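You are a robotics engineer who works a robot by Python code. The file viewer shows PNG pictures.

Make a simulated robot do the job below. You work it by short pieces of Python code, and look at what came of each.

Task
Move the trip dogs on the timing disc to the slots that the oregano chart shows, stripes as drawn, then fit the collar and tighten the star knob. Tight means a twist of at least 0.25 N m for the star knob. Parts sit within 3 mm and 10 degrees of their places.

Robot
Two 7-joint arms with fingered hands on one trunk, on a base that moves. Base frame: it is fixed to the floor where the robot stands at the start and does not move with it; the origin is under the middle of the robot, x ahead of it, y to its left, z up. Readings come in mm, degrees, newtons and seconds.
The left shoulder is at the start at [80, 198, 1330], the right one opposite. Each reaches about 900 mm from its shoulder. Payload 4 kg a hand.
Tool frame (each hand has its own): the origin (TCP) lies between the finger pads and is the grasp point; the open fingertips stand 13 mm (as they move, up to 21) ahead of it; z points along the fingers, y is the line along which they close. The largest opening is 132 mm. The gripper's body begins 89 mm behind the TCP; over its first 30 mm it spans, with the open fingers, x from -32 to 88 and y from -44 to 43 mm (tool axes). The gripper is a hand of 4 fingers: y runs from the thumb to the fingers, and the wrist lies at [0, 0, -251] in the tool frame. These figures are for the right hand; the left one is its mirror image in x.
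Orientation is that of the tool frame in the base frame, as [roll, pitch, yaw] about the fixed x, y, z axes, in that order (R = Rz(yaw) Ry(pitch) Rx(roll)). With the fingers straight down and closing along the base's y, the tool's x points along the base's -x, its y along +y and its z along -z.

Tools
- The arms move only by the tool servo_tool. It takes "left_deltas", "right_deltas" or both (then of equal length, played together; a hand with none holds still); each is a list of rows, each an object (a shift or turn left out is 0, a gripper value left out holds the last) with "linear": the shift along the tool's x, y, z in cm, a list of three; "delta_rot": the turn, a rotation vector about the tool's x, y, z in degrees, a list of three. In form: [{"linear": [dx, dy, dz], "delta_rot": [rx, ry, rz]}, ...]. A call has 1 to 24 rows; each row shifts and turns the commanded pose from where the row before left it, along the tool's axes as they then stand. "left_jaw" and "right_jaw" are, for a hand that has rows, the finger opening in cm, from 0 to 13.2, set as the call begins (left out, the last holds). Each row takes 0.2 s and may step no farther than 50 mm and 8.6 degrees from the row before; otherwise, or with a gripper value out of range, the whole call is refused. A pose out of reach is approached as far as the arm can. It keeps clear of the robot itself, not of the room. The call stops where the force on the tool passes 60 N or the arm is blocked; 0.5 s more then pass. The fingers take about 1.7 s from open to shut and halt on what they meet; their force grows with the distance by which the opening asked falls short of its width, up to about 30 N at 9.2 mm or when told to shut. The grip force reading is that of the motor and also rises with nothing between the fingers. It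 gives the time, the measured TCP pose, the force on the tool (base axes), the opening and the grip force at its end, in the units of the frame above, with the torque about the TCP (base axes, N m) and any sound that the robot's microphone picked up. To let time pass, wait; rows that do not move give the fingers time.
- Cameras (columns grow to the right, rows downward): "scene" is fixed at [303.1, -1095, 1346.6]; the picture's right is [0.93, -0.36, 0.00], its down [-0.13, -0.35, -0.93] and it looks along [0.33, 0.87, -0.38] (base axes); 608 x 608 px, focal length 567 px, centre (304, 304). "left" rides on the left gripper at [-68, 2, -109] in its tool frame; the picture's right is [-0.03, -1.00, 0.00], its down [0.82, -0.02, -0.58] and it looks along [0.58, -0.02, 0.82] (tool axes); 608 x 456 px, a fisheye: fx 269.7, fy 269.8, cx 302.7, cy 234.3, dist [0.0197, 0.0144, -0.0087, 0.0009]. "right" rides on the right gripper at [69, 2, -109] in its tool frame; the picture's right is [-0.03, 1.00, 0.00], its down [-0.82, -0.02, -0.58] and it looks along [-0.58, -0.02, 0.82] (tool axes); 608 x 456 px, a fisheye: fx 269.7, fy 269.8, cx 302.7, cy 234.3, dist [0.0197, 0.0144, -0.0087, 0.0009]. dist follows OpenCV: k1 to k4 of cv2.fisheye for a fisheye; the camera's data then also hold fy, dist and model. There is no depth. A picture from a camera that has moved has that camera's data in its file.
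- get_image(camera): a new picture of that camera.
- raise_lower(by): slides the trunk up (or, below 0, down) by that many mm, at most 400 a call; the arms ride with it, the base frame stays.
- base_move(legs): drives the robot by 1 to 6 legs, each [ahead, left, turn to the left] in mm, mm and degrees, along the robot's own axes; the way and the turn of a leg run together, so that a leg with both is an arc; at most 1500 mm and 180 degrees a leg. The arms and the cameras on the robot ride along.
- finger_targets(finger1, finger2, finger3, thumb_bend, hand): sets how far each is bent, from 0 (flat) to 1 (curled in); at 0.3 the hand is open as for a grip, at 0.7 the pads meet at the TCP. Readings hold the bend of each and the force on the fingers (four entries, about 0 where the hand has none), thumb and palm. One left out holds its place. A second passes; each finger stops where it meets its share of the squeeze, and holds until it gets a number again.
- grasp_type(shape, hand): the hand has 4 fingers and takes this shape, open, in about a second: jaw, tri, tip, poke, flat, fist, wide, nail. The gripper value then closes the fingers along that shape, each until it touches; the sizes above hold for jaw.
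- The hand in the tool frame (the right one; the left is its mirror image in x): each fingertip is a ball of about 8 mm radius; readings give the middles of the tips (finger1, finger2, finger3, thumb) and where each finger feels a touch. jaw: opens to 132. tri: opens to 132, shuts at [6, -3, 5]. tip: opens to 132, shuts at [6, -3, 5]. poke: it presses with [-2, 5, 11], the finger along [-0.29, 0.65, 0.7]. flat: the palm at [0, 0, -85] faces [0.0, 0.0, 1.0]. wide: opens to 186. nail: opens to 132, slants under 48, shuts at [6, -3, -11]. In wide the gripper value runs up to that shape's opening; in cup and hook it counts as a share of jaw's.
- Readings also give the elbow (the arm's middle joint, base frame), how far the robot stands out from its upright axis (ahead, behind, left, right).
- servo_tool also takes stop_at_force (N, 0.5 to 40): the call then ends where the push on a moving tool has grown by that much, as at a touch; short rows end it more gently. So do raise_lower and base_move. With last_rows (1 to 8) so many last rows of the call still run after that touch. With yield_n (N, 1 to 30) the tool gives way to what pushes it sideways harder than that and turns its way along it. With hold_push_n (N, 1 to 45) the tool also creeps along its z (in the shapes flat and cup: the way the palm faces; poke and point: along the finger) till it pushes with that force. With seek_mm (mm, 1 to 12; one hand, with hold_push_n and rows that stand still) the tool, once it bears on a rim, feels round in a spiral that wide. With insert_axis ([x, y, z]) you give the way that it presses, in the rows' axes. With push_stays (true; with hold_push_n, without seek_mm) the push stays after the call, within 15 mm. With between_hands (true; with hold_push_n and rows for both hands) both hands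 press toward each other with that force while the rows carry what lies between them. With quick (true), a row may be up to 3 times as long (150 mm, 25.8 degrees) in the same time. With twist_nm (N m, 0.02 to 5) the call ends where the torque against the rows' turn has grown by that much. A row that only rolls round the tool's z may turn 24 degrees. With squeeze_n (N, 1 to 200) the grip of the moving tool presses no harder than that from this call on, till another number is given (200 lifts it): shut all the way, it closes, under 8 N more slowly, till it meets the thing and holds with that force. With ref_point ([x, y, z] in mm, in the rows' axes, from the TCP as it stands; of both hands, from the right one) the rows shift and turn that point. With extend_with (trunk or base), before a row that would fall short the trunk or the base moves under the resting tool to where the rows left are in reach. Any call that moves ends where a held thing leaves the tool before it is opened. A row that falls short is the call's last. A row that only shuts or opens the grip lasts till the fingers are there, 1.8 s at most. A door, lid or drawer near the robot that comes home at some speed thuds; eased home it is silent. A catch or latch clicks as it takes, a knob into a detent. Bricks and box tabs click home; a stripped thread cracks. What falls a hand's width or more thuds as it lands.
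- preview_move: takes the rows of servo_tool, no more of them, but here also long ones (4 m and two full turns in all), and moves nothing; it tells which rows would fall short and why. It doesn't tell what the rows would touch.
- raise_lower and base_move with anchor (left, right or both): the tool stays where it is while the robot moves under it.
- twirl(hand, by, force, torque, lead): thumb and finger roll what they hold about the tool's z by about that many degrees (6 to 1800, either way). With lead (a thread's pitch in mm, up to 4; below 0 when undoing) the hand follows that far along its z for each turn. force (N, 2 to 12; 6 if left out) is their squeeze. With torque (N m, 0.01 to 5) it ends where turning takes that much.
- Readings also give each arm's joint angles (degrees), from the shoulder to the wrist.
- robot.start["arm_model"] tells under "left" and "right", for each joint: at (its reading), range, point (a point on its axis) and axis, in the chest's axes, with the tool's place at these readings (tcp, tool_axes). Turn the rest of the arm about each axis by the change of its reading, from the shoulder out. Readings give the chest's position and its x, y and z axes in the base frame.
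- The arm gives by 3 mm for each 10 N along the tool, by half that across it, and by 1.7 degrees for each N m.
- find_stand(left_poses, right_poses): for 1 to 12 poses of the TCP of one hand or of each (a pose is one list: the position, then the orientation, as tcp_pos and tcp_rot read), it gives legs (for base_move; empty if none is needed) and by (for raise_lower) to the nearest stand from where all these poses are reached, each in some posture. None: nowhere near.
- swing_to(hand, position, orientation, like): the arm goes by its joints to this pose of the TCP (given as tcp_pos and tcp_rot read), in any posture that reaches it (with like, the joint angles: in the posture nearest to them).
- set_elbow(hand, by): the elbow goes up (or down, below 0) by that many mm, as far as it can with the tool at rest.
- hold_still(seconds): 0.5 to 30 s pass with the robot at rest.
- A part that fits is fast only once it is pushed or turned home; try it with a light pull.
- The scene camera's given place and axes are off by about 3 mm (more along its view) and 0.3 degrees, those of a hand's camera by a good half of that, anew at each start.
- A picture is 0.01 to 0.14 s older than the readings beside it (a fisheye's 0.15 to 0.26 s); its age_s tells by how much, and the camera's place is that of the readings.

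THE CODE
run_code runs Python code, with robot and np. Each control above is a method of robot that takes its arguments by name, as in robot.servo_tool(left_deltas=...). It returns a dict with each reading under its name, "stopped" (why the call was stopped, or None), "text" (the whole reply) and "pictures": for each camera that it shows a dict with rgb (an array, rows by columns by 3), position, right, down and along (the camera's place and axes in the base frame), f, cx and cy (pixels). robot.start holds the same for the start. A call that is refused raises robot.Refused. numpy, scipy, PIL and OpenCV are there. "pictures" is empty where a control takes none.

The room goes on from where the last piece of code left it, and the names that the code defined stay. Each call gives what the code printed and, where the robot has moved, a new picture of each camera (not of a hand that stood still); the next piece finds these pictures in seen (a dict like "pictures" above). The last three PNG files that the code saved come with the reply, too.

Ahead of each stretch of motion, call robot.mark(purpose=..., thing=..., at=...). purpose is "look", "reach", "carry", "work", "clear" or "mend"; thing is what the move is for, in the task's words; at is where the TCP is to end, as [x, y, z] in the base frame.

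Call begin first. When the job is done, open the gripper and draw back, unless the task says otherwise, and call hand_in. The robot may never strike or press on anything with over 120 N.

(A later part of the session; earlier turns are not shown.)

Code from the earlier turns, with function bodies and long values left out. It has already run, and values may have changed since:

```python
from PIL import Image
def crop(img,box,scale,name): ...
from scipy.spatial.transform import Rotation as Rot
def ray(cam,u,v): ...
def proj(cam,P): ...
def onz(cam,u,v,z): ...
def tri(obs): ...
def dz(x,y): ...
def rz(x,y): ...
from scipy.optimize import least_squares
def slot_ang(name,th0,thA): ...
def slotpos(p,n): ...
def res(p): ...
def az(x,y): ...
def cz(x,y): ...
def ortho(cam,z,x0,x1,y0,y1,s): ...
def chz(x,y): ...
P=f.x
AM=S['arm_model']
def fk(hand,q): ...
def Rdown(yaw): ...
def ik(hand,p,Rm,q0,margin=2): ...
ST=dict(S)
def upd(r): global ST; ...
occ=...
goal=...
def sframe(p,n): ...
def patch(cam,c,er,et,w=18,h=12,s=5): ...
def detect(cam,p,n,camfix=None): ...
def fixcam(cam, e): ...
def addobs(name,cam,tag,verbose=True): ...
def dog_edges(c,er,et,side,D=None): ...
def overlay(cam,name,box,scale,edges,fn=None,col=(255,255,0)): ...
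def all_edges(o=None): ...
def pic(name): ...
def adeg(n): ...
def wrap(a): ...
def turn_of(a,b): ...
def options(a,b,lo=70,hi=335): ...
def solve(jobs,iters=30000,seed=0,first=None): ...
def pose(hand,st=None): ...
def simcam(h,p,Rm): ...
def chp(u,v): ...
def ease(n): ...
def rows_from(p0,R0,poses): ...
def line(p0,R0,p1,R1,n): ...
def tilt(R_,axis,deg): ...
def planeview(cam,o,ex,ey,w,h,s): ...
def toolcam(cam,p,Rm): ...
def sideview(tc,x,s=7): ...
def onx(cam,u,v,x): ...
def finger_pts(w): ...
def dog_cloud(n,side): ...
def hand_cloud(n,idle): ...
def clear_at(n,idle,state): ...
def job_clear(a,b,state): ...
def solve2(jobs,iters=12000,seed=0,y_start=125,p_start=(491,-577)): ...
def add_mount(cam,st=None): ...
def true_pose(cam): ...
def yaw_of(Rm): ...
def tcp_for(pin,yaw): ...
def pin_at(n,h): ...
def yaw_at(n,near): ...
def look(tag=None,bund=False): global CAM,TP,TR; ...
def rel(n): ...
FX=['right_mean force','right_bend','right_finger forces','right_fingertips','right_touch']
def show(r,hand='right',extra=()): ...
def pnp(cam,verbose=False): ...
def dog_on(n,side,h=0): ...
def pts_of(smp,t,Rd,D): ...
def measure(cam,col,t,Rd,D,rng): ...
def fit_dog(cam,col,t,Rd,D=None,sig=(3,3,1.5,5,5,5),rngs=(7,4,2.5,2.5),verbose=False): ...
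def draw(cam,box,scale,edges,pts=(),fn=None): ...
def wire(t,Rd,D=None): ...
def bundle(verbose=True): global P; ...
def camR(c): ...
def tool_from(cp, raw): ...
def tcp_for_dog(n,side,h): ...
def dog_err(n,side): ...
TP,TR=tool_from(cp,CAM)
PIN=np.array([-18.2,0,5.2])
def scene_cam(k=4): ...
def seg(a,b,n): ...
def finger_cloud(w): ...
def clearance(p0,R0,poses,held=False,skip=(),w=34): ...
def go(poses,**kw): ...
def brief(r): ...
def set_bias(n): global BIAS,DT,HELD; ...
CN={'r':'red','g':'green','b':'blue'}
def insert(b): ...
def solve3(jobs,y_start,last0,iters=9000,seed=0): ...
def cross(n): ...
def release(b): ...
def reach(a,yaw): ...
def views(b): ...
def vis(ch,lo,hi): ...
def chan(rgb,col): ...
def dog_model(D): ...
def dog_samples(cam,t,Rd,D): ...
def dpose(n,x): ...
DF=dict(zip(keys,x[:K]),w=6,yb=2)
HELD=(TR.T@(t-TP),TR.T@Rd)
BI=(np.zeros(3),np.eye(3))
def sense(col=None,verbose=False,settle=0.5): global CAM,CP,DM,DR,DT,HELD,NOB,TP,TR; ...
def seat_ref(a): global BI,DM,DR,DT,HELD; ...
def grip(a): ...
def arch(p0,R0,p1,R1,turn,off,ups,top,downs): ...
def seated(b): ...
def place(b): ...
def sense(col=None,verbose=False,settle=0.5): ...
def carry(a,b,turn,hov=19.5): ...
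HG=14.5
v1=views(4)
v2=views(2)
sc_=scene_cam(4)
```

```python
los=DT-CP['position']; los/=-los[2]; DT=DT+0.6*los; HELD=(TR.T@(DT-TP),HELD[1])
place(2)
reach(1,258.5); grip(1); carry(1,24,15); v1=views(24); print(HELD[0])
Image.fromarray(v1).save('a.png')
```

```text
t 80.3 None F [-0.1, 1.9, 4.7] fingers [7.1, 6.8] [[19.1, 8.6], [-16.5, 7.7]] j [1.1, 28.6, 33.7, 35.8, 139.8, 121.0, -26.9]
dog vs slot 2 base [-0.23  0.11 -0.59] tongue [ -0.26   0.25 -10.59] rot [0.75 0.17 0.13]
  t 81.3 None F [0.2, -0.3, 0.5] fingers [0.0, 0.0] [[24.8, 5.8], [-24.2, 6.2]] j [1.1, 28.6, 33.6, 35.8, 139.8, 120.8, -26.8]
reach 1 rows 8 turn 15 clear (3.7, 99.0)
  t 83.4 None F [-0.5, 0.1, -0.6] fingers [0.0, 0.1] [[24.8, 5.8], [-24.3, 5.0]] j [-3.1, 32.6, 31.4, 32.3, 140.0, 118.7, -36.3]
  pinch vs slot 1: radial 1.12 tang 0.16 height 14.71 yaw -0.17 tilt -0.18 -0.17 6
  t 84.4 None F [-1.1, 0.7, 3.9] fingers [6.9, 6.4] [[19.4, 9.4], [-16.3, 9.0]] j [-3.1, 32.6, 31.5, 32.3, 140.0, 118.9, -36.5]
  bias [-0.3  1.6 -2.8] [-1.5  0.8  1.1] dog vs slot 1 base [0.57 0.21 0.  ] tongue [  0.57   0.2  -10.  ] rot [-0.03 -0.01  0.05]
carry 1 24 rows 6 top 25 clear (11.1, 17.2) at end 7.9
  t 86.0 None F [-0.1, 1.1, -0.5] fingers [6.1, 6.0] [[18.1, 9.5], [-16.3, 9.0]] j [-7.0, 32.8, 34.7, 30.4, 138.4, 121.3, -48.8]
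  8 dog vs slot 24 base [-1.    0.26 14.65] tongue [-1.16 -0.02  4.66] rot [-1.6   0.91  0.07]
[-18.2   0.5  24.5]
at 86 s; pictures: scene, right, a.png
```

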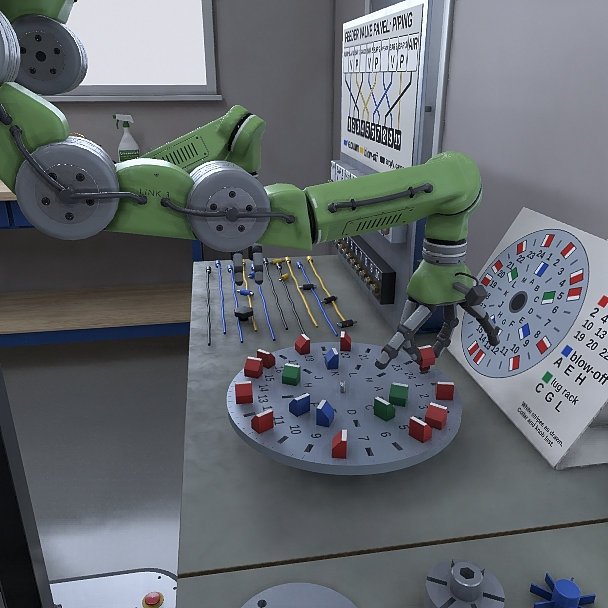

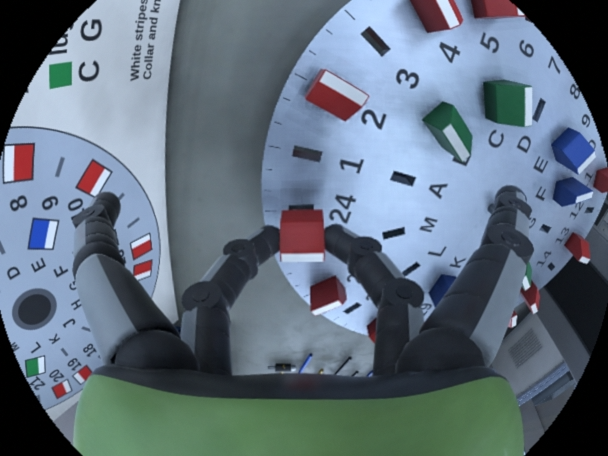

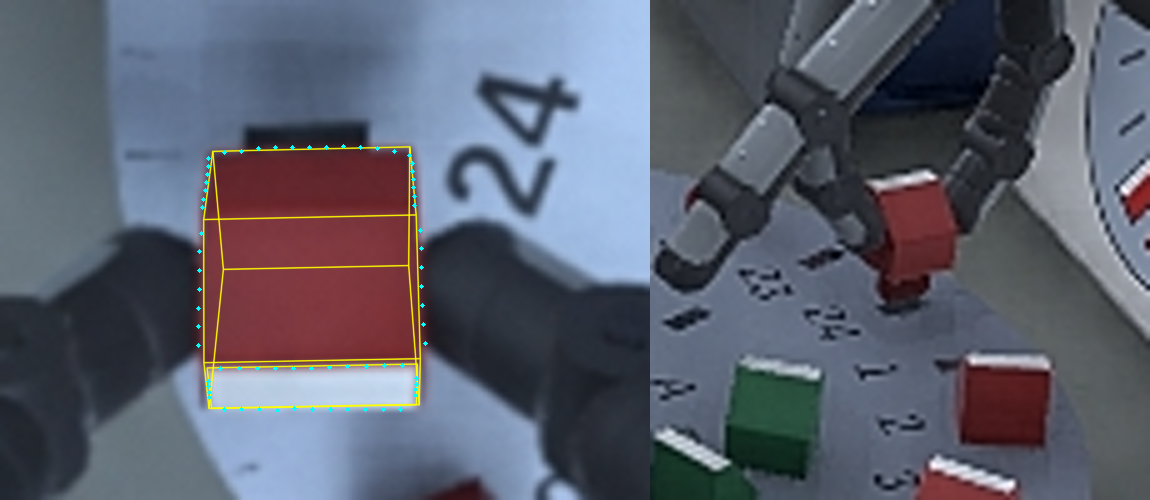

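```python
place(24)
def pv(chain):
    poses=[(TP+[0,0,33],TR)]
    for n,y,hs in chain: poses+=[tcp_for(pin_at(n,h),y) for h in hs]
    print(robot.preview_move(right_deltas=rows_from(TP,TR,poses))['text'].split('\nright fing')[0])
pv([(13,258.5,(48,14,66)),(10,303.5,(66,14,48)),(11,288.5,(48,14,41)),(13,258.5,(41,14,48)),(15,228.5,(48,14,41)),(14,243.5,(41,14,48))])
```

```text
t 87.4 None F [-0.2, 0.0, 2.3] fingers [6.5, 6.1] [[18.1, 9.5], [-16.3, 9.0]] j [-6.1, 32.6, 32.2, 31.5, 142.4, 117.8, -47.5]
dog vs slot 24 base [ 0.31  0.25 -0.08] tongue [  0.2    0.39 -10.08] rot [0.83 0.66 0.55]
  t 88.3 None F [-0.6, -0.3, 0.2] fingers [0.1, 0.0] [[23.5, 6.4], [-23.8, 5.6]] j [-6.1, 32.5, 32.1, 31.6, 142.5, 117.6, -47.4]
right hand would fall short: row 5 (row 5: the arm would meet the robot's body; short by 28.0 mm and 12.0 degrees; another posture of the arm reaches the last pose; with extend_with the robot looks for a place from which the rows are in reach)
at 88 s; pictures: scene, right
```

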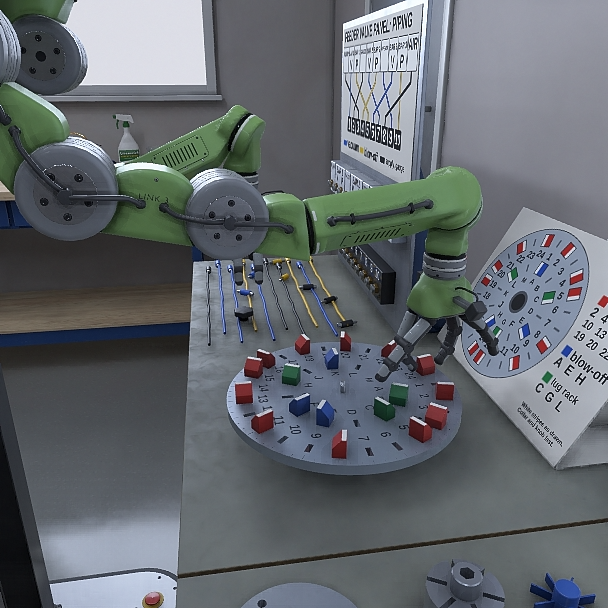

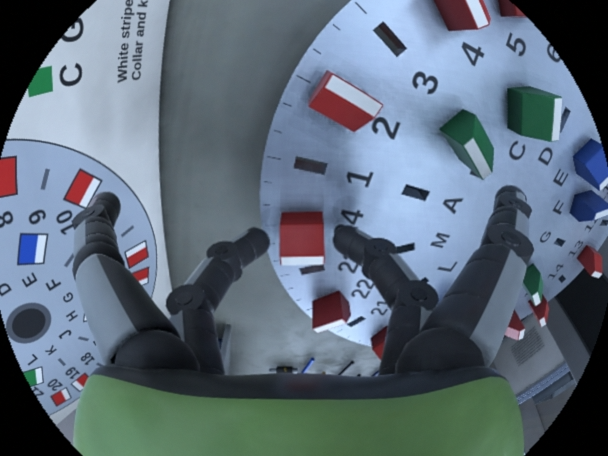

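```python
robot.mark(purpose='clear',thing='red trip dog in slot 24',at=(TP+[0,0,50]).tolist())
r1=upd(robot.raise_lower(by=50)); brief(r1); print(r1['chest position'],r1['trunk travel left (down, up)'])
sense(); print(rel(24))
def pv(chain):
    poses=[]
    for n,y,hs in chain: poses+=[tcp_for(pin_at(n,h),y) for h in hs]
    print(robot.preview_move(right_deltas=rows_from(TP,TR,poses))['text'].split('\nright fing')[0])
pv([(13,258.5,(48,14,66)),(10,303.5,(66,14,48)),(11,288.5,(48,14,41)),(13,258.5,(41,14,48)),(15,228.5,(48,14,41)),(14,243.5,(41,14,48))])
```

```text
t 89.5 None F [-0.9, 0.3, 0.4] fingers [0.0, 0.1] [[25.2, 5.6], [-25.3, 5.0]] j [-6.1, 32.5, 32.9, 30.4, 142.7, 117.1, -47.1]
[153.1, -196.5, 1424.2] [-834.0, 6.0]
pinch vs slot 24: radial 0.45 tang -0.31 height 66.07 yaw -0.31 tilt 0.79 -2.00
every row is in reach
at 90 s; pictures: scene, right, left
```

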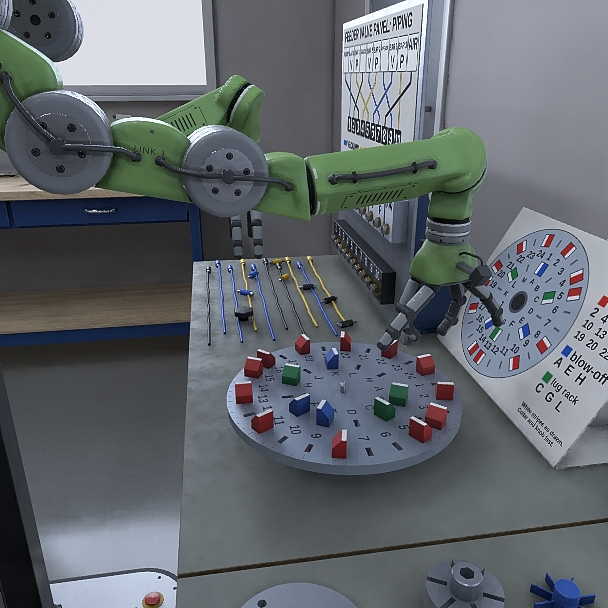

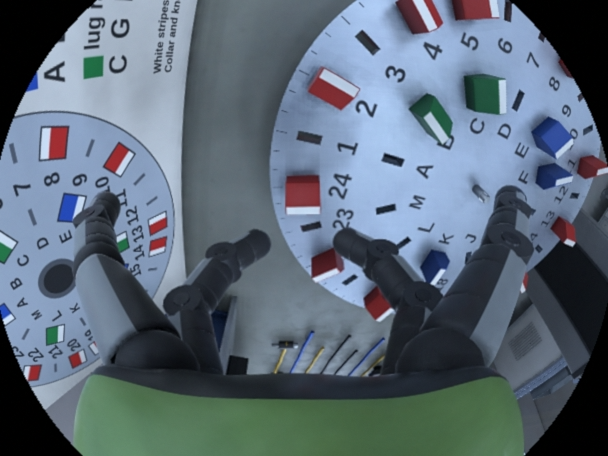

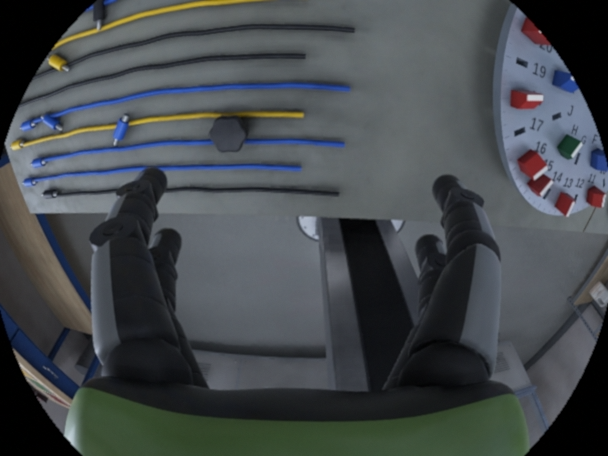

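```python
def reach(a,yaw):
    y=yaw_at(a,yaw); c,er,et=sframe(P,a); off=0
    if cross(a) in occ: off=-0.6 if isinstance(a,str) else 0.6
    p1,R1=tcp_for(pin_at(a,HG)+er*off,y); y0=yaw_of(TR); turn=y-(y0 if y0>40 else y0+360)
    high=(TP+TR@PIN)[2]-P[2]>42
    poses=arch(TP,TR,p1,R1,turn,PIN,() if high else (23,41),58 if high else 48,(31,20,HG)); cl=clearance(TP,TR,poses)
    print('reach',a,'rows',len(poses),'turn %.0f'%turn,'clear',cl); assert cl[0]>1
    robot.mark(purpose='reach',thing='%s trip dog in slot %s'%(CN[occ[a][0]],a),at=p1.tolist())
    r=go(poses); brief(r); sense(); print(' ',rel(a),NOB)
    d=TP+TR@PIN-c
    assert r['stopped'] is None and abs(d@er)<3 and abs(d@et)<2.8 and 10.5<d[2]<17.5 and max(r['right_finger forces'])<1.5
reach(13,258.5); grip(13); carry(13,10,45); v1=views(10); print(HELD[0])
Image.fromarray(v1).save('a.png')
```

```text
reach 13 rows 12 turn -15 clear (3.2, 99.0)
  t 92.4 None F [-0.9, 0.2, 0.7] fingers [0.1, 0.1] [[25.2, 5.6], [-25.3, 5.0]] j [-7.1, -43.1, 60.9, 85.7, 132.6, 130.6, -39.8]
  pinch vs slot 13: radial 0.35 tang 0.18 height 16.18 yaw 0.06 tilt -0.25 0.01 7
  t 93.3 None F [0.6, -0.2, 3.9] fingers [6.8, 6.7] [[17.3, 8.9], [-17.5, 8.2]] j [-7.1, -43.2, 61.1, 85.8, 132.7, 130.7, -39.9]
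  bias [-0.2  1.3 -2.2] [-0.9  0.8  0.5] dog vs slot 13 base [-0.51  0.27  0.  ] tongue [ -0.51   0.26 -10.  ] rot [-0.05 -0.01  0.22]
carry 13 10 rows 13 top 50 clear (4.2, 10.5) at end 12.7
  t 95.9 stopped in row 9 (right hand): the arm was blocked (arm near the robot's body); the commanded pose is now the measured one F [0.5, 0.1, -0.1] fingers [6.2, 6.1] [[18.3, 9.7], [-16.7, 9.2]] j [5.7, -43.2, 78.4, 72.6, 127.2, 138.3, -87.5]
  7 dog vs slot 10 base [14.85 34.53 47.17] tongue [14.91 34.7  37.17] rot [  1.    -0.19 -15.37]
Traceback (most recent call last):
  File "code54", line 13, in <module>
    reach(13,258.5); grip(13); carry(13,10,45); v1=views(10); print(HELD[0])
                               ~~~~~^^^^^^^^^^
  File "code47", line 18, in carry
    sense(col); print(' ',NOB,end=' '); dog_err(b,side); assert r['stopped'] is None and min(r['right_finger forces'][1:3])>3
                                                                ^^^^^^^^^^^^^^^^^^^^^^^^^^^^^^^^^^^^^^^^^^^^^^^^^^^^^^^^^^^^^
AssertionError
at 96 s; pictures: scene, right
```

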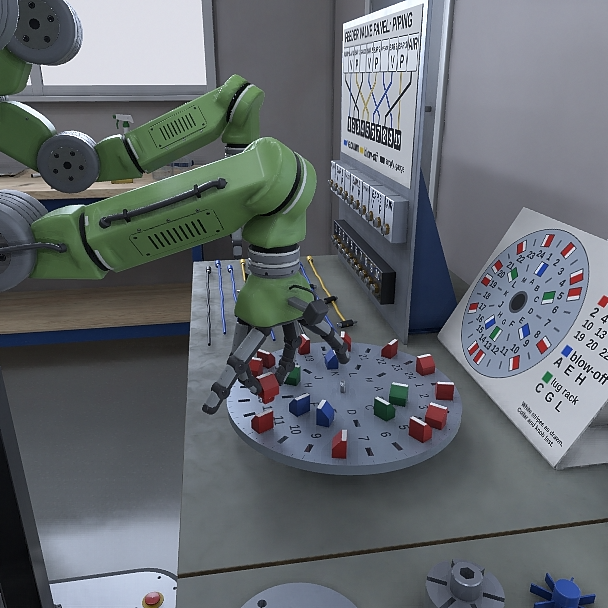

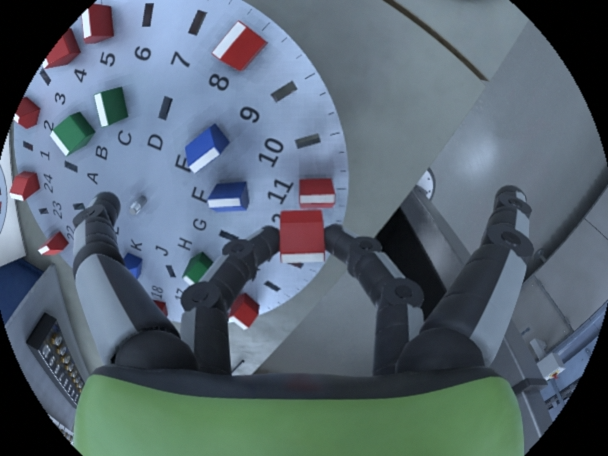

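```python
print(ST['chest position'],ST['right_elbow'],ST['right_joint angles'],ST['trunk travel left (down, up)'])
q=np.array(ST['right_joint angles']); p,Rm,pts=fk('right',q); print(p,[a.round() for a in pts])
rg=np.array(AM['right']['range'])
for j2 in (-48,-45,-43,-41,-39,-37,-35):
    def r_(x):
        qq=np.r_[x[0],j2,x[1:]]; pp,RR,_=fk('right',qq); return np.r_[pp-p,300*Rot.from_matrix(RR@Rm.T).as_rotvec()]
    f=least_squares(r_,np.r_[q[0],q[2:]]); qq=np.r_[f.x[0],j2,f.x[1:]]; print(qq,round(np.linalg.norm(f.fun),1),fk('right',qq)[2][3])
p1,R1=tcp_for_dog(10,'cw',19.5)
poses=arch(TP,TR,p1,R1,15.4,HELD[0],(),48,(34,23,19.5))
print(robot.preview_move(right_deltas=rows_from(TP,TR,poses))['text'])
```

```text
[151.3, -197.5, 1418.5] [204.2, -409.2, 1181.0] [5.7, -43.2, 78.4, 72.6, 127.2, 138.3, -87.5] [-828.0, 12.0]
[ 388.6 -227.8 -430.3] [array([  78., -196.,  100.]), array([  78., -196.,    0.]), array([ -36., -185., -122.]), array([  89., -198., -238.]), array([ 193., -208., -243.]), array([ 389., -227., -179.]), array([ 389., -228., -249.])]
[  5.7 -48.   86.7  65.7 131.5 132.1 -83.2] 0.0 [  86.4 -197.2 -220.4]
[  5.7 -45.   81.5  70.1 128.9 136.  -85.8] 0.0 [  88.2 -197.4 -231.9]
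[  5.7 -43.   78.1  72.9 127.  138.6 -87.7] 0.0 [  89.5 -197.5 -239.1]
[  5.7 -41.   74.7  75.6 125.1 141.2 -89.6] 0.0 [  91.  -197.7 -246.1]
[  5.7 -39.   71.3  78.3 123.1 143.8 -91.6] 0.0 [  92.6 -197.8 -252.8]
[  5.7 -37.   67.9  80.9 121.  146.5 -93.7] 0.0 [  94.2 -198.  -259.2]
[  5.7 -35.   64.5  83.4 118.7 149.3 -96. ] 0.0 [  96.  -198.2 -265.4]
every row is in reach
right fingertips at the last pose, as now bent (base frame): [[424.0, -602.0, 973.0], [476.0, -525.0, 949.0], [505.0, -505.0, 949.0], [593.0, -491.0, 969.0]]
at 96 s; pictures: scene
```

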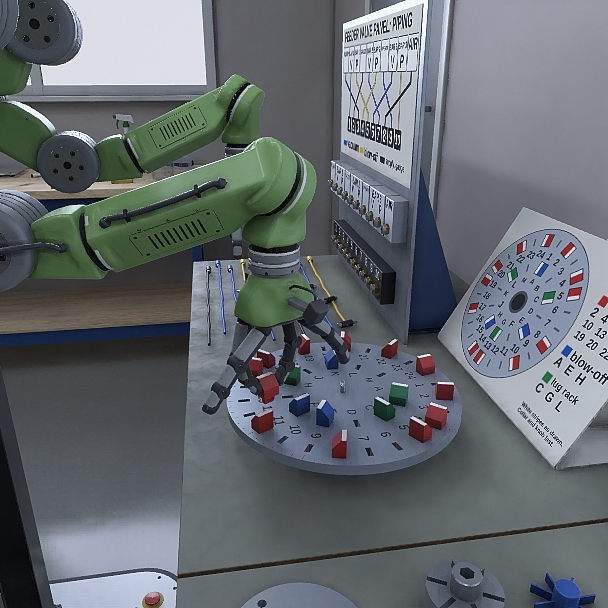

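```python
robot.mark(purpose='mend',thing='elbow clear of the trunk, red trip dog held',at=TP.tolist())
r1=upd(robot.set_elbow(hand='right',by=-22)); brief(r1); print(r1['right_elbow'])
sense('r'); dog_err(10,'cw')
p1,R1=tcp_for_dog(10,'cw',19)
turn=wrap(yaw_of(R1)-yaw_of(TR))
poses=arch(TP,TR,p1,R1,turn,HELD[0],(),48,(34,23,19)); cl=clearance(TP,TR,poses,True); print(cl); assert cl[0]>3 and cl[1]>5
robot.mark(purpose='carry',thing='red trip dog from slot 13 to slot 10',at=tcp_for_dog(10,'cw',0)[0].tolist())
r1=go(poses); brief(r1); sense('r'); dog_err(10,'cw'); print(HELD[0],NOB)
Image.fromarray(views(10)).save('a.png')
```

```text
t 96.8 None F [-0.3, 0.2, -0.5] fingers [6.2, 6.2] [[18.3, 9.7], [-16.7, 9.2]] j [5.7, -40.9, 75.4, 76.2, 122.7, 144.3, -91.9]
[204.3, -413.2, 1164.3]
dog vs slot 10 base [14.56 35.45 46.43] tongue [14.6  35.63 36.43] rot [  1.03  -0.09 -15.43]
(20.4, 6.9)
  t 98.5 None F [0.4, 0.2, 0.2] fingers [6.3, 6.3] [[18.3, 9.7], [-16.7, 9.2]] j [10.2, -36.6, 73.3, 69.3, 129.8, 133.2, -103.9]
dog vs slot 10 base [ 0.89 -2.39 19.72] tongue [ 0.64 -2.75  9.73] rot [-2.    1.5   1.76]
[-18.    0.6  23.4] 9
at 99 s; pictures: scene, right, a.png
```

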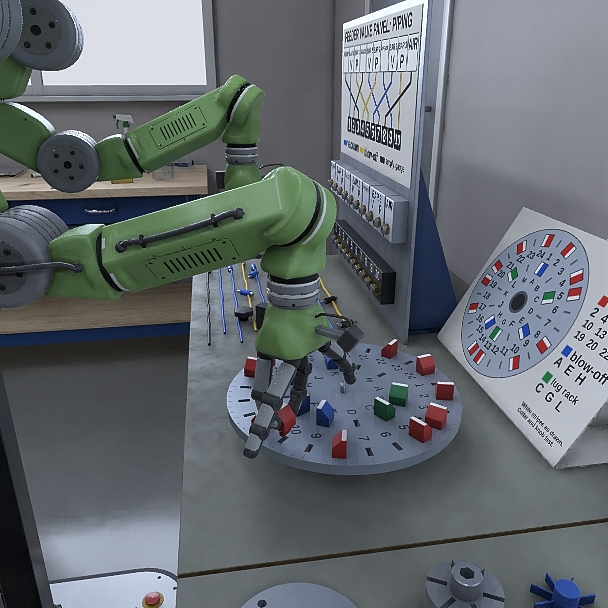

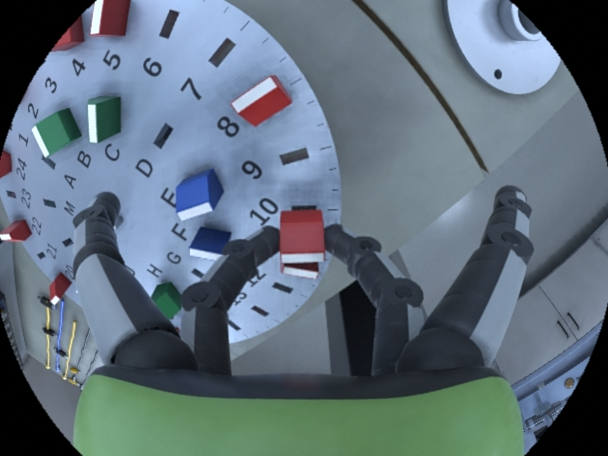

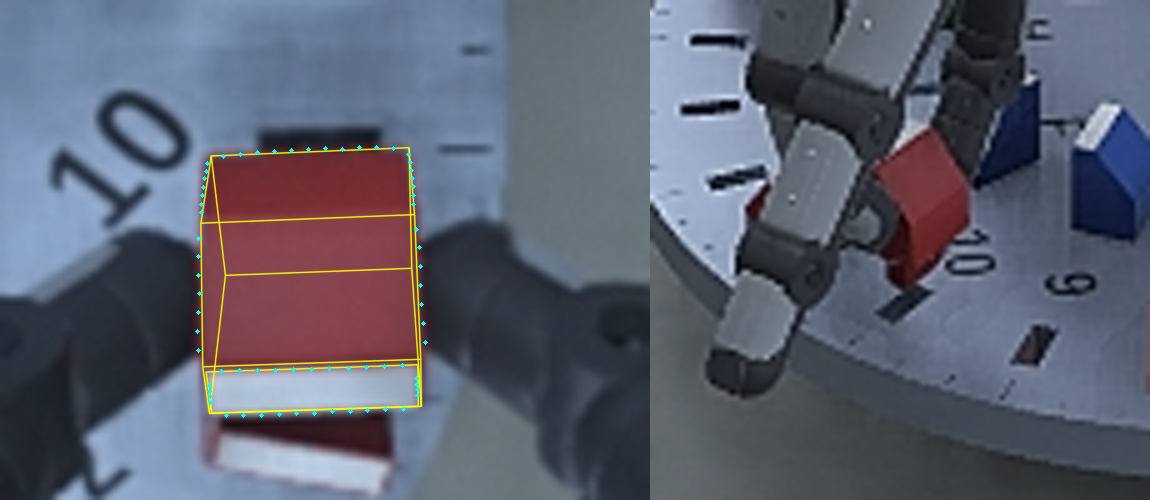

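```python
def trim(b,h=14.5):
    col,side=goal[b]; p1,R1=tcp_for_dog(b,side,h)
    r=go(line(TP,TR,p1,R1,2)); brief(r); sense(col); dog_err(b,side)
def aim_err(b):
    t,Rd=dog_on(b,goal[b][1]); return np.linalg.norm((DT+DR@[0,0,-10]-t)[:2])
trim(10); assert aim_err(10)<2
place(10); print(ST['right_elbow'],ST['chest position'])
```

```text
t 99.5 None F [0.2, -0.1, 0.0] fingers [6.2, 6.3] [[18.3, 9.7], [-16.7, 9.2]] j [12.5, -36.2, 72.3, 69.1, 132.5, 133.4, -104.1]
dog vs slot 10 base [-2.18  0.57 13.95] tongue [-2.08  0.64  3.95] rot [ 0.38 -0.53 -0.37]
Traceback (most recent call last):
  File "code57", line 7, in <module>
    trim(10); assert aim_err(10)<2
                     ^^^^^^^^^^^^^
AssertionError
at 100 s; pictures: scene, right
```

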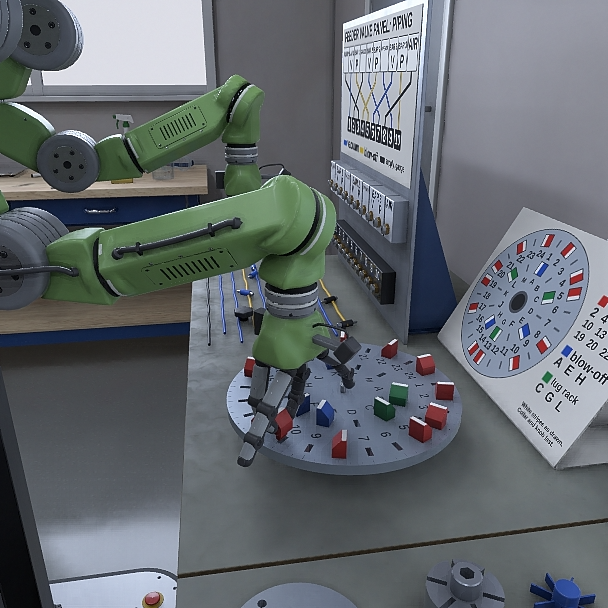

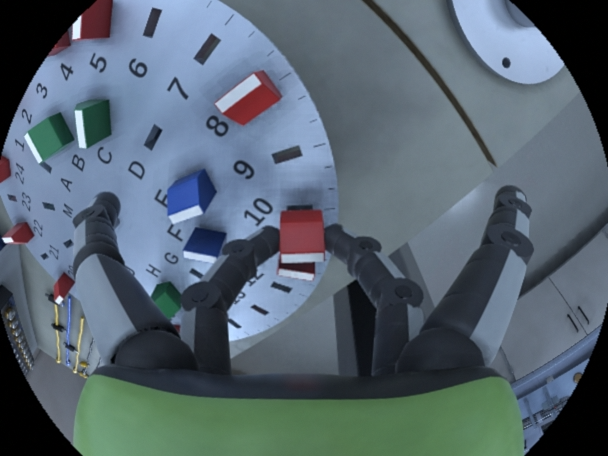

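```python
place(10); print(ST['right_elbow'],ST['chest position'])
```

```text
t 100.8 stopped in row 4 (right hand): the force on the tool changed by as much as was asked; the commanded pose now lies on the row's line, as far along as the tool got F [0.4, -0.6, -0.5] fingers [5.2, 5.2] [[15.9, 9.5], [-15.1, 7.9]] j [11.6, -35.5, 71.5, 68.8, 132.3, 132.9, -103.0]
dog vs slot 10 base [ 3.77  0.65 12.28] tongue [4.37 0.27 2.3 ] rot [-2.11 -3.47 -1.42]
Traceback (most recent call last):
  File "code58", line 2, in <module>
    place(10); print(ST['right_elbow'],ST['chest position'])
    ~~~~~^^^^
  File "code45", line 6, in place
    insert(b); assert seated(b),'not seated'; release(b)
                      ~~~~~~^^^
AssertionError: not seated
at 101 s; pictures: scene, right
```

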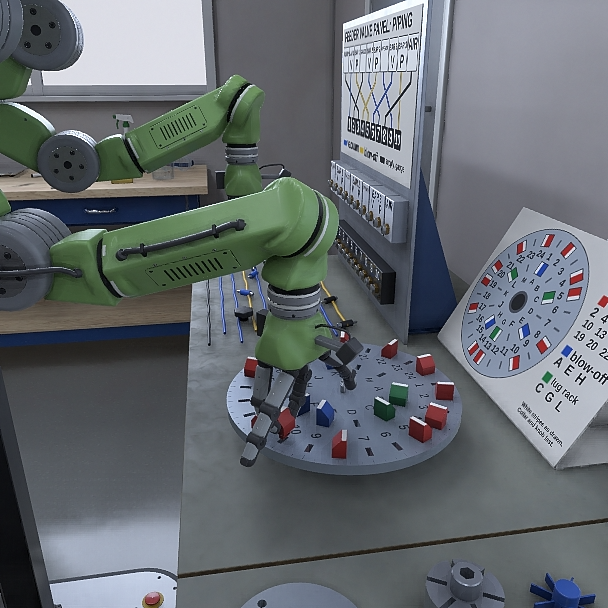

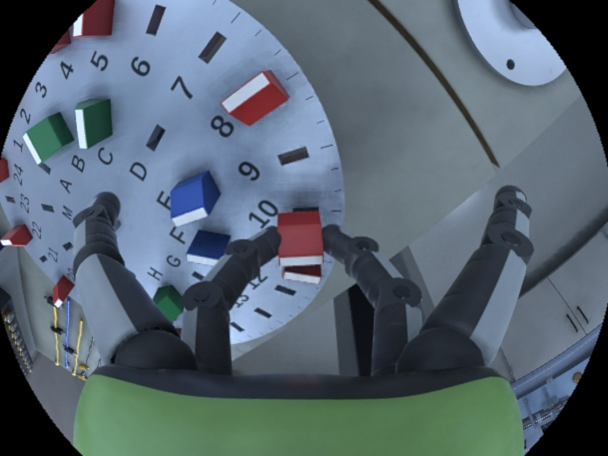

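```python
print('before',TP,HELD[0]); show(ST,extra=FX)
sense('r',verbose=True); print('now',TP,HELD[0]); dog_err(10,'cw'); print(rel(10))
Rf=DR@BI[1].T; tf=DT-Rf@BI[0]
t,Rd,m=fit_dog(CP,'r',tf,Rf,DF,sig=(9,9,9,15,15,15),rngs=(4,2.5,2.5),verbose=True)
sc_=scene_cam(4)
a=draw(CP,(240,180,370,280),7,wire(t,Rd,DF),[q for _,q,_ in m])
b=draw(sc_,(245,385,315,455),10,wire(DT,DR,DF))
Image.fromarray(np.hstack([a,b])).save('a.png')
```

```text
before [ 502.1 -529.2  949.7] [-18.1  -1.7  22.2]
t 100.8; stopped stopped in row 4 (right hand): the force on the tool changed by as much as was asked; the commanded pose now lies on the row's line, as far along as the tool got; tcp_pos [500.3, -528.7, 950.4]; tcp_rot [-179.2, 0.9, -58.1]; force [0.4, -0.6, -0.5]; ft_torque [-0.02, -0.02, -0.02]; width 187.0; grasp_force 5.2; joint angles [11.6, -35.5, 71.5, 68.8, 132.3, 132.9, -103.0]; mean force [0.24, -0.26, 1.53]; bend [0.0, 0.64, 0.64, 0.14]; finger forces [0.0, 5.2, 5.2, 0.0, 0.0, 0.0]; fingertips [[17.7, 103.5, -14.0], [-17.8, 15.9, 9.5], [-17.7, -15.1, 7.9], [18.2, -98.3, -10.6]]; touch [None, [-17.7, 11.6, 8.9], [-17.9, -12.6, 7.7], None]
pnp [7, 9, 12, 13, 21, 'D', 'L', 'M'] corr [-1.35  1.84  0.56  0.    0.09 -0.09] rms 0.07
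dog [-0.   -0.1   0.11  0.03 -0.01 -0.07] n 68 med 0.22 sd [0.09 0.31 0.39 0.61 0.74 0.91]
now [ 502.1 -529.2  949.7] [-18.   -1.7  22. ]
dog vs slot 10 base [ 3.76  0.56 12.39] tongue [4.36 0.19 2.42] rot [-2.08 -3.48 -1.48]
pinch vs slot 10: radial -1.80 tang -0.52 height 29.20 yaw -1.58 tilt 0.80 -0.93
dog [ 0.01 -0.06  0.08  0.07  0.02  0.02] n 68 med 0.21 sd [0.09 0.4  0.51 0.7  0.78 0.97]
at 101 s; pictures: a.png
```

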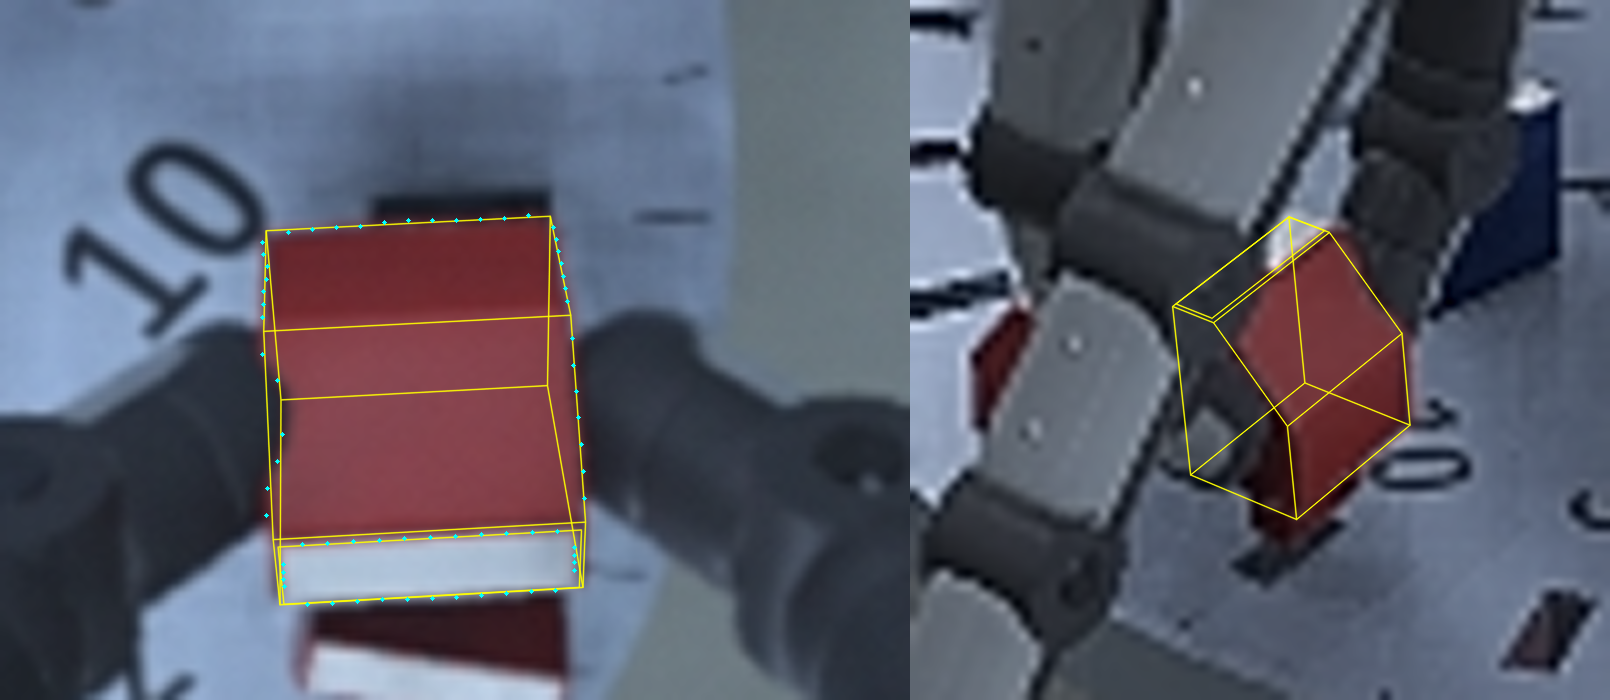

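```python
def tcp_for_tip(b,side,h,frac):
    # tongue tip over the slot's middle, with only a share of the turn put right
    t,Rd=dog_on(b,side,h-10); Rfull=Rd@HELD[1].T
    Rm=TR@Rot.from_rotvec(frac*Rot.from_matrix(TR.T@Rfull).as_rotvec()).as_matrix()
    return t-Rm@(HELD[0]+HELD[1]@[0,0,-10]),Rm
robot.mark(purpose='mend',thing='red trip dog over slot 10',at=tcp_for_dog(10,'cw',0)[0].tolist())
p1,R1=tcp_for_tip(10,'cw',14.5,0.6)
r1=go(line(TP,TR,p1,R1,3)); brief(r1); sense('r',settle=1.0); dog_err(10,'cw'); print(rel(10),HELD[0])
Image.fromarray(views(10)).save('a.png')
```

```text
t 101.8 None F [1.3, 0.3, -0.4] fingers [5.6, 5.5] [[15.9, 9.5], [-15.1, 7.9]] j [11.4, -34.5, 73.3, 65.4, 129.3, 135.5, -105.9]
dog vs slot 10 base [-0.94 -0.82 14.38] tongue [-0.66 -1.01  4.39] rot [-1.09 -1.58 -1.11]
pinch vs slot 10: radial 2.58 tang 1.06 height 31.08 yaw -0.63 tilt -1.15 -1.67 [-18.   -2.   21.9]
at 102 s; pictures: scene, right, a.png
```

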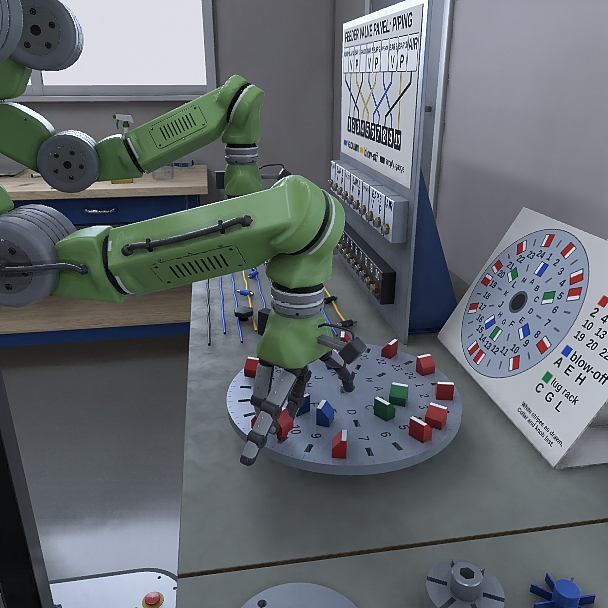

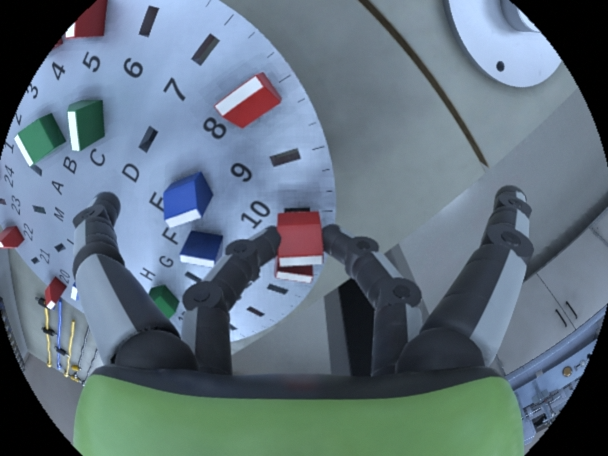

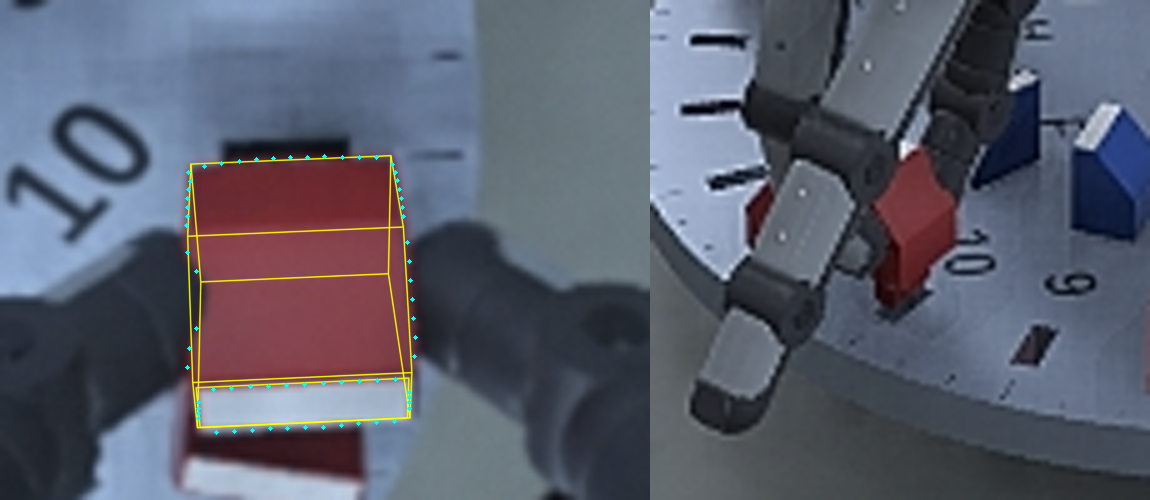

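```python
def insert(b,frac=0.7,gain=0.8):
    col,side=goal[b]; h0=DT[2]-P[2]
    hs=[max(min(h0,14.5),h0-4),10,5,1,-2.5]
    t,Rd=dog_on(b,side); e=DT+DR@[0,0,-10]-t; e[2]=0
    r=go([(p+(1-gain)*e,Rm) for p,Rm in (tcp_for_tip(b,side,h,frac) for h in hs)],stop_at_force=5); brief(r)
    sense(col); dog_err(b,side); return r
robot.mark(purpose='carry',thing='red trip dog into slot 10',at=tcp_for_dog(10,'cw',0)[0].tolist())
insert(10,frac=0,gain=0.7)
Image.fromarray(views(10)).save('a.png'); print(seated(10))
```

```text
t 103.2 None F [-0.9, 0.1, 1.9] fingers [6.0, 6.2] [[15.9, 9.5], [-16.4, 8.1]] j [11.3, -33.4, 70.2, 65.7, 131.4, 132.5, -103.7]
dog vs slot 10 base [ 0.18 -0.04 -0.52] tongue [  0.24  -0.22 -10.52] rot [-1.07 -0.36 -1.36]
True
at 103 s; pictures: scene, right, a.png
```

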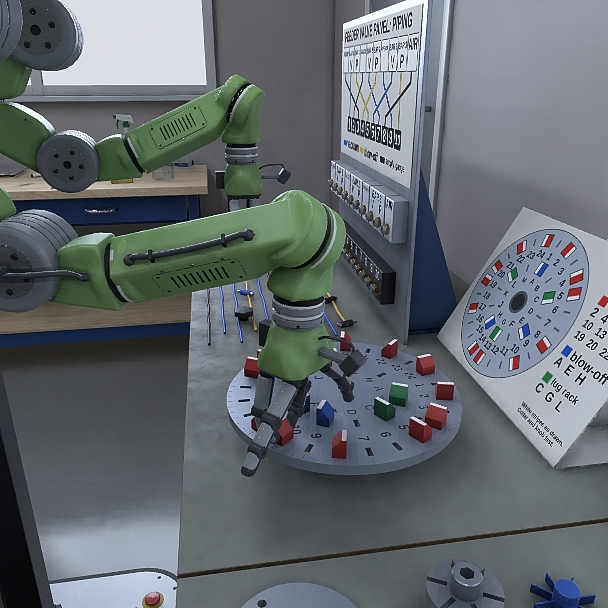

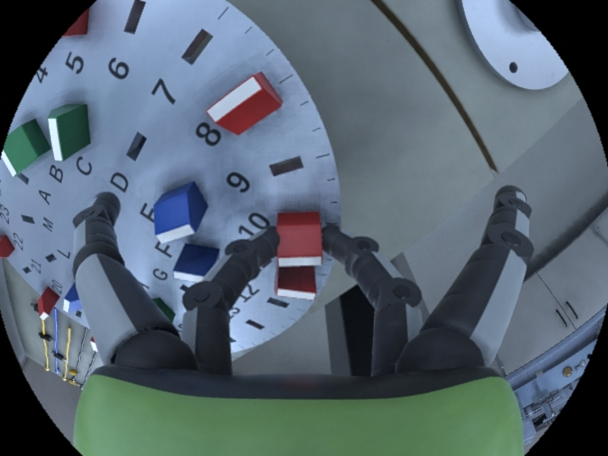

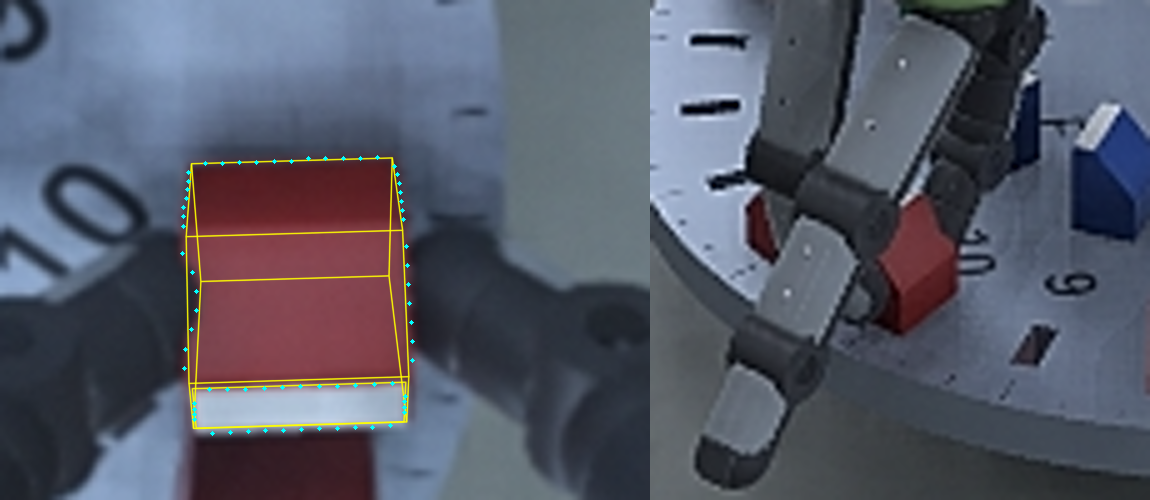

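```python
release(10)
r1=go([(TP+[0,0,8],TR),(TP+[0,0,23],TR),(TP+[0,0,33],TR)]); brief(r1)
robot.mark(purpose='reach',thing='red trip dog in slot 11',at=tcp_for(pin_at(11,HG),288.5)[0].tolist())
r1=upd(robot.base_move(legs=[[-45,0,0]])); brief(r1); print(r1['robot x, y, heading'],r1['chest position'])
sense(settle=1.5,verbose=True); print(rel(11))
pv([(11,288.5,(48,14,41)),(13,258.5,(41,14,48)),(15,228.5,(48,14,41)),(14,243.5,(41,14,48)),('H',228.5,(48,14,66)),('G',150,(66,)),('G',78.5,(66,14,48))])
```

```text
t 104.3 None F [0.1, 0.2, 0.3] fingers [0.0, 0.1] [[23.7, 6.1], [-24.6, 6.0]] j [11.3, -33.4, 70.0, 65.7, 131.5, 132.3, -103.6]
  t 105.3 None F [-0.1, -0.5, -0.8] fingers [0.1, 0.1] [[23.7, 6.1], [-24.9, 5.5]] j [11.2, -36.1, 76.6, 64.8, 128.0, 137.4, -107.1]
  t 106.9 None F [-0.9, -0.4, -1.0] fingers [0.0, 0.1] [[23.7, 6.1], [-24.9, 5.5]] j [11.3, -36.1, 76.6, 64.7, 128.0, 137.4, -107.2]
[104.6, -189.0, -10.8] [101.1, -186.8, 1413.3]
pnp [9, 21, 'D', 'G', 'L', 'M'] corr [-4.71 -1.67  0.04  0.12  0.29 -0.03] rms 0.06
pinch vs slot 11: radial 36.94 tang 15.05 height 48.11 yaw 14.32 tilt -1.38 -1.78
every row is in reach
at 107 s; pictures: scene, right, left
```

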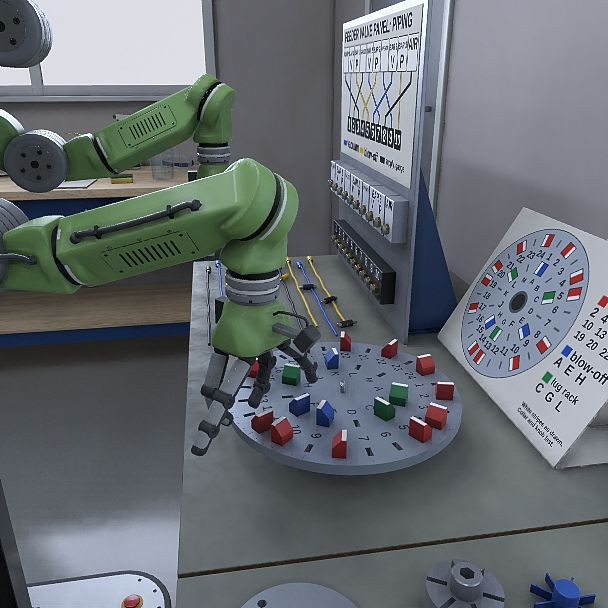

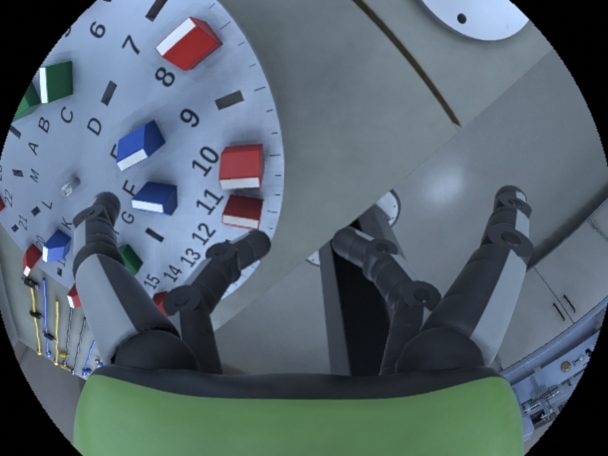

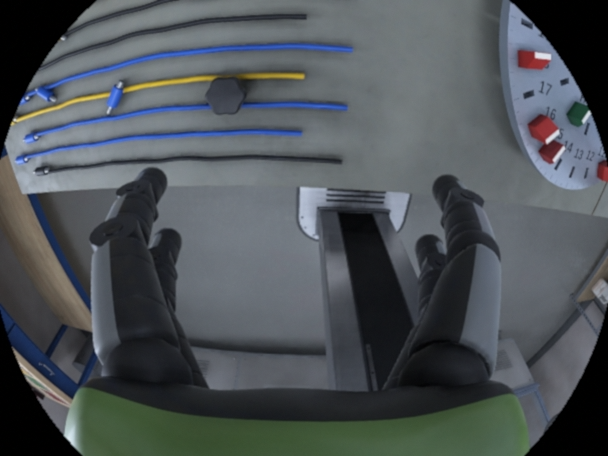

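```python
r1=upd(robot.hold_still(seconds=1.0)); print(r1['chest position'],r1['right_tcp_pos'],r1['robot x, y, heading'])
sense(settle=0.3,verbose=True); print(rel(11),TP)
```

```text
[108.3, -189.1, 1413.7] [455.7, -521.4, 967.4] [104.9, -189.1, -10.8]
pnp [9, 19, 21, 'D', 'G', 'L', 'M'] corr [ 0.06  2.1   0.44  0.06  0.07 -0.09] rms 0.14
pinch vs slot 11: radial 37.66 tang 15.00 height 48.41 yaw 14.33 tilt -1.42 -1.99 [ 453.8 -522.7  968.6]
at 108 s; pictures: scene, right, left
```

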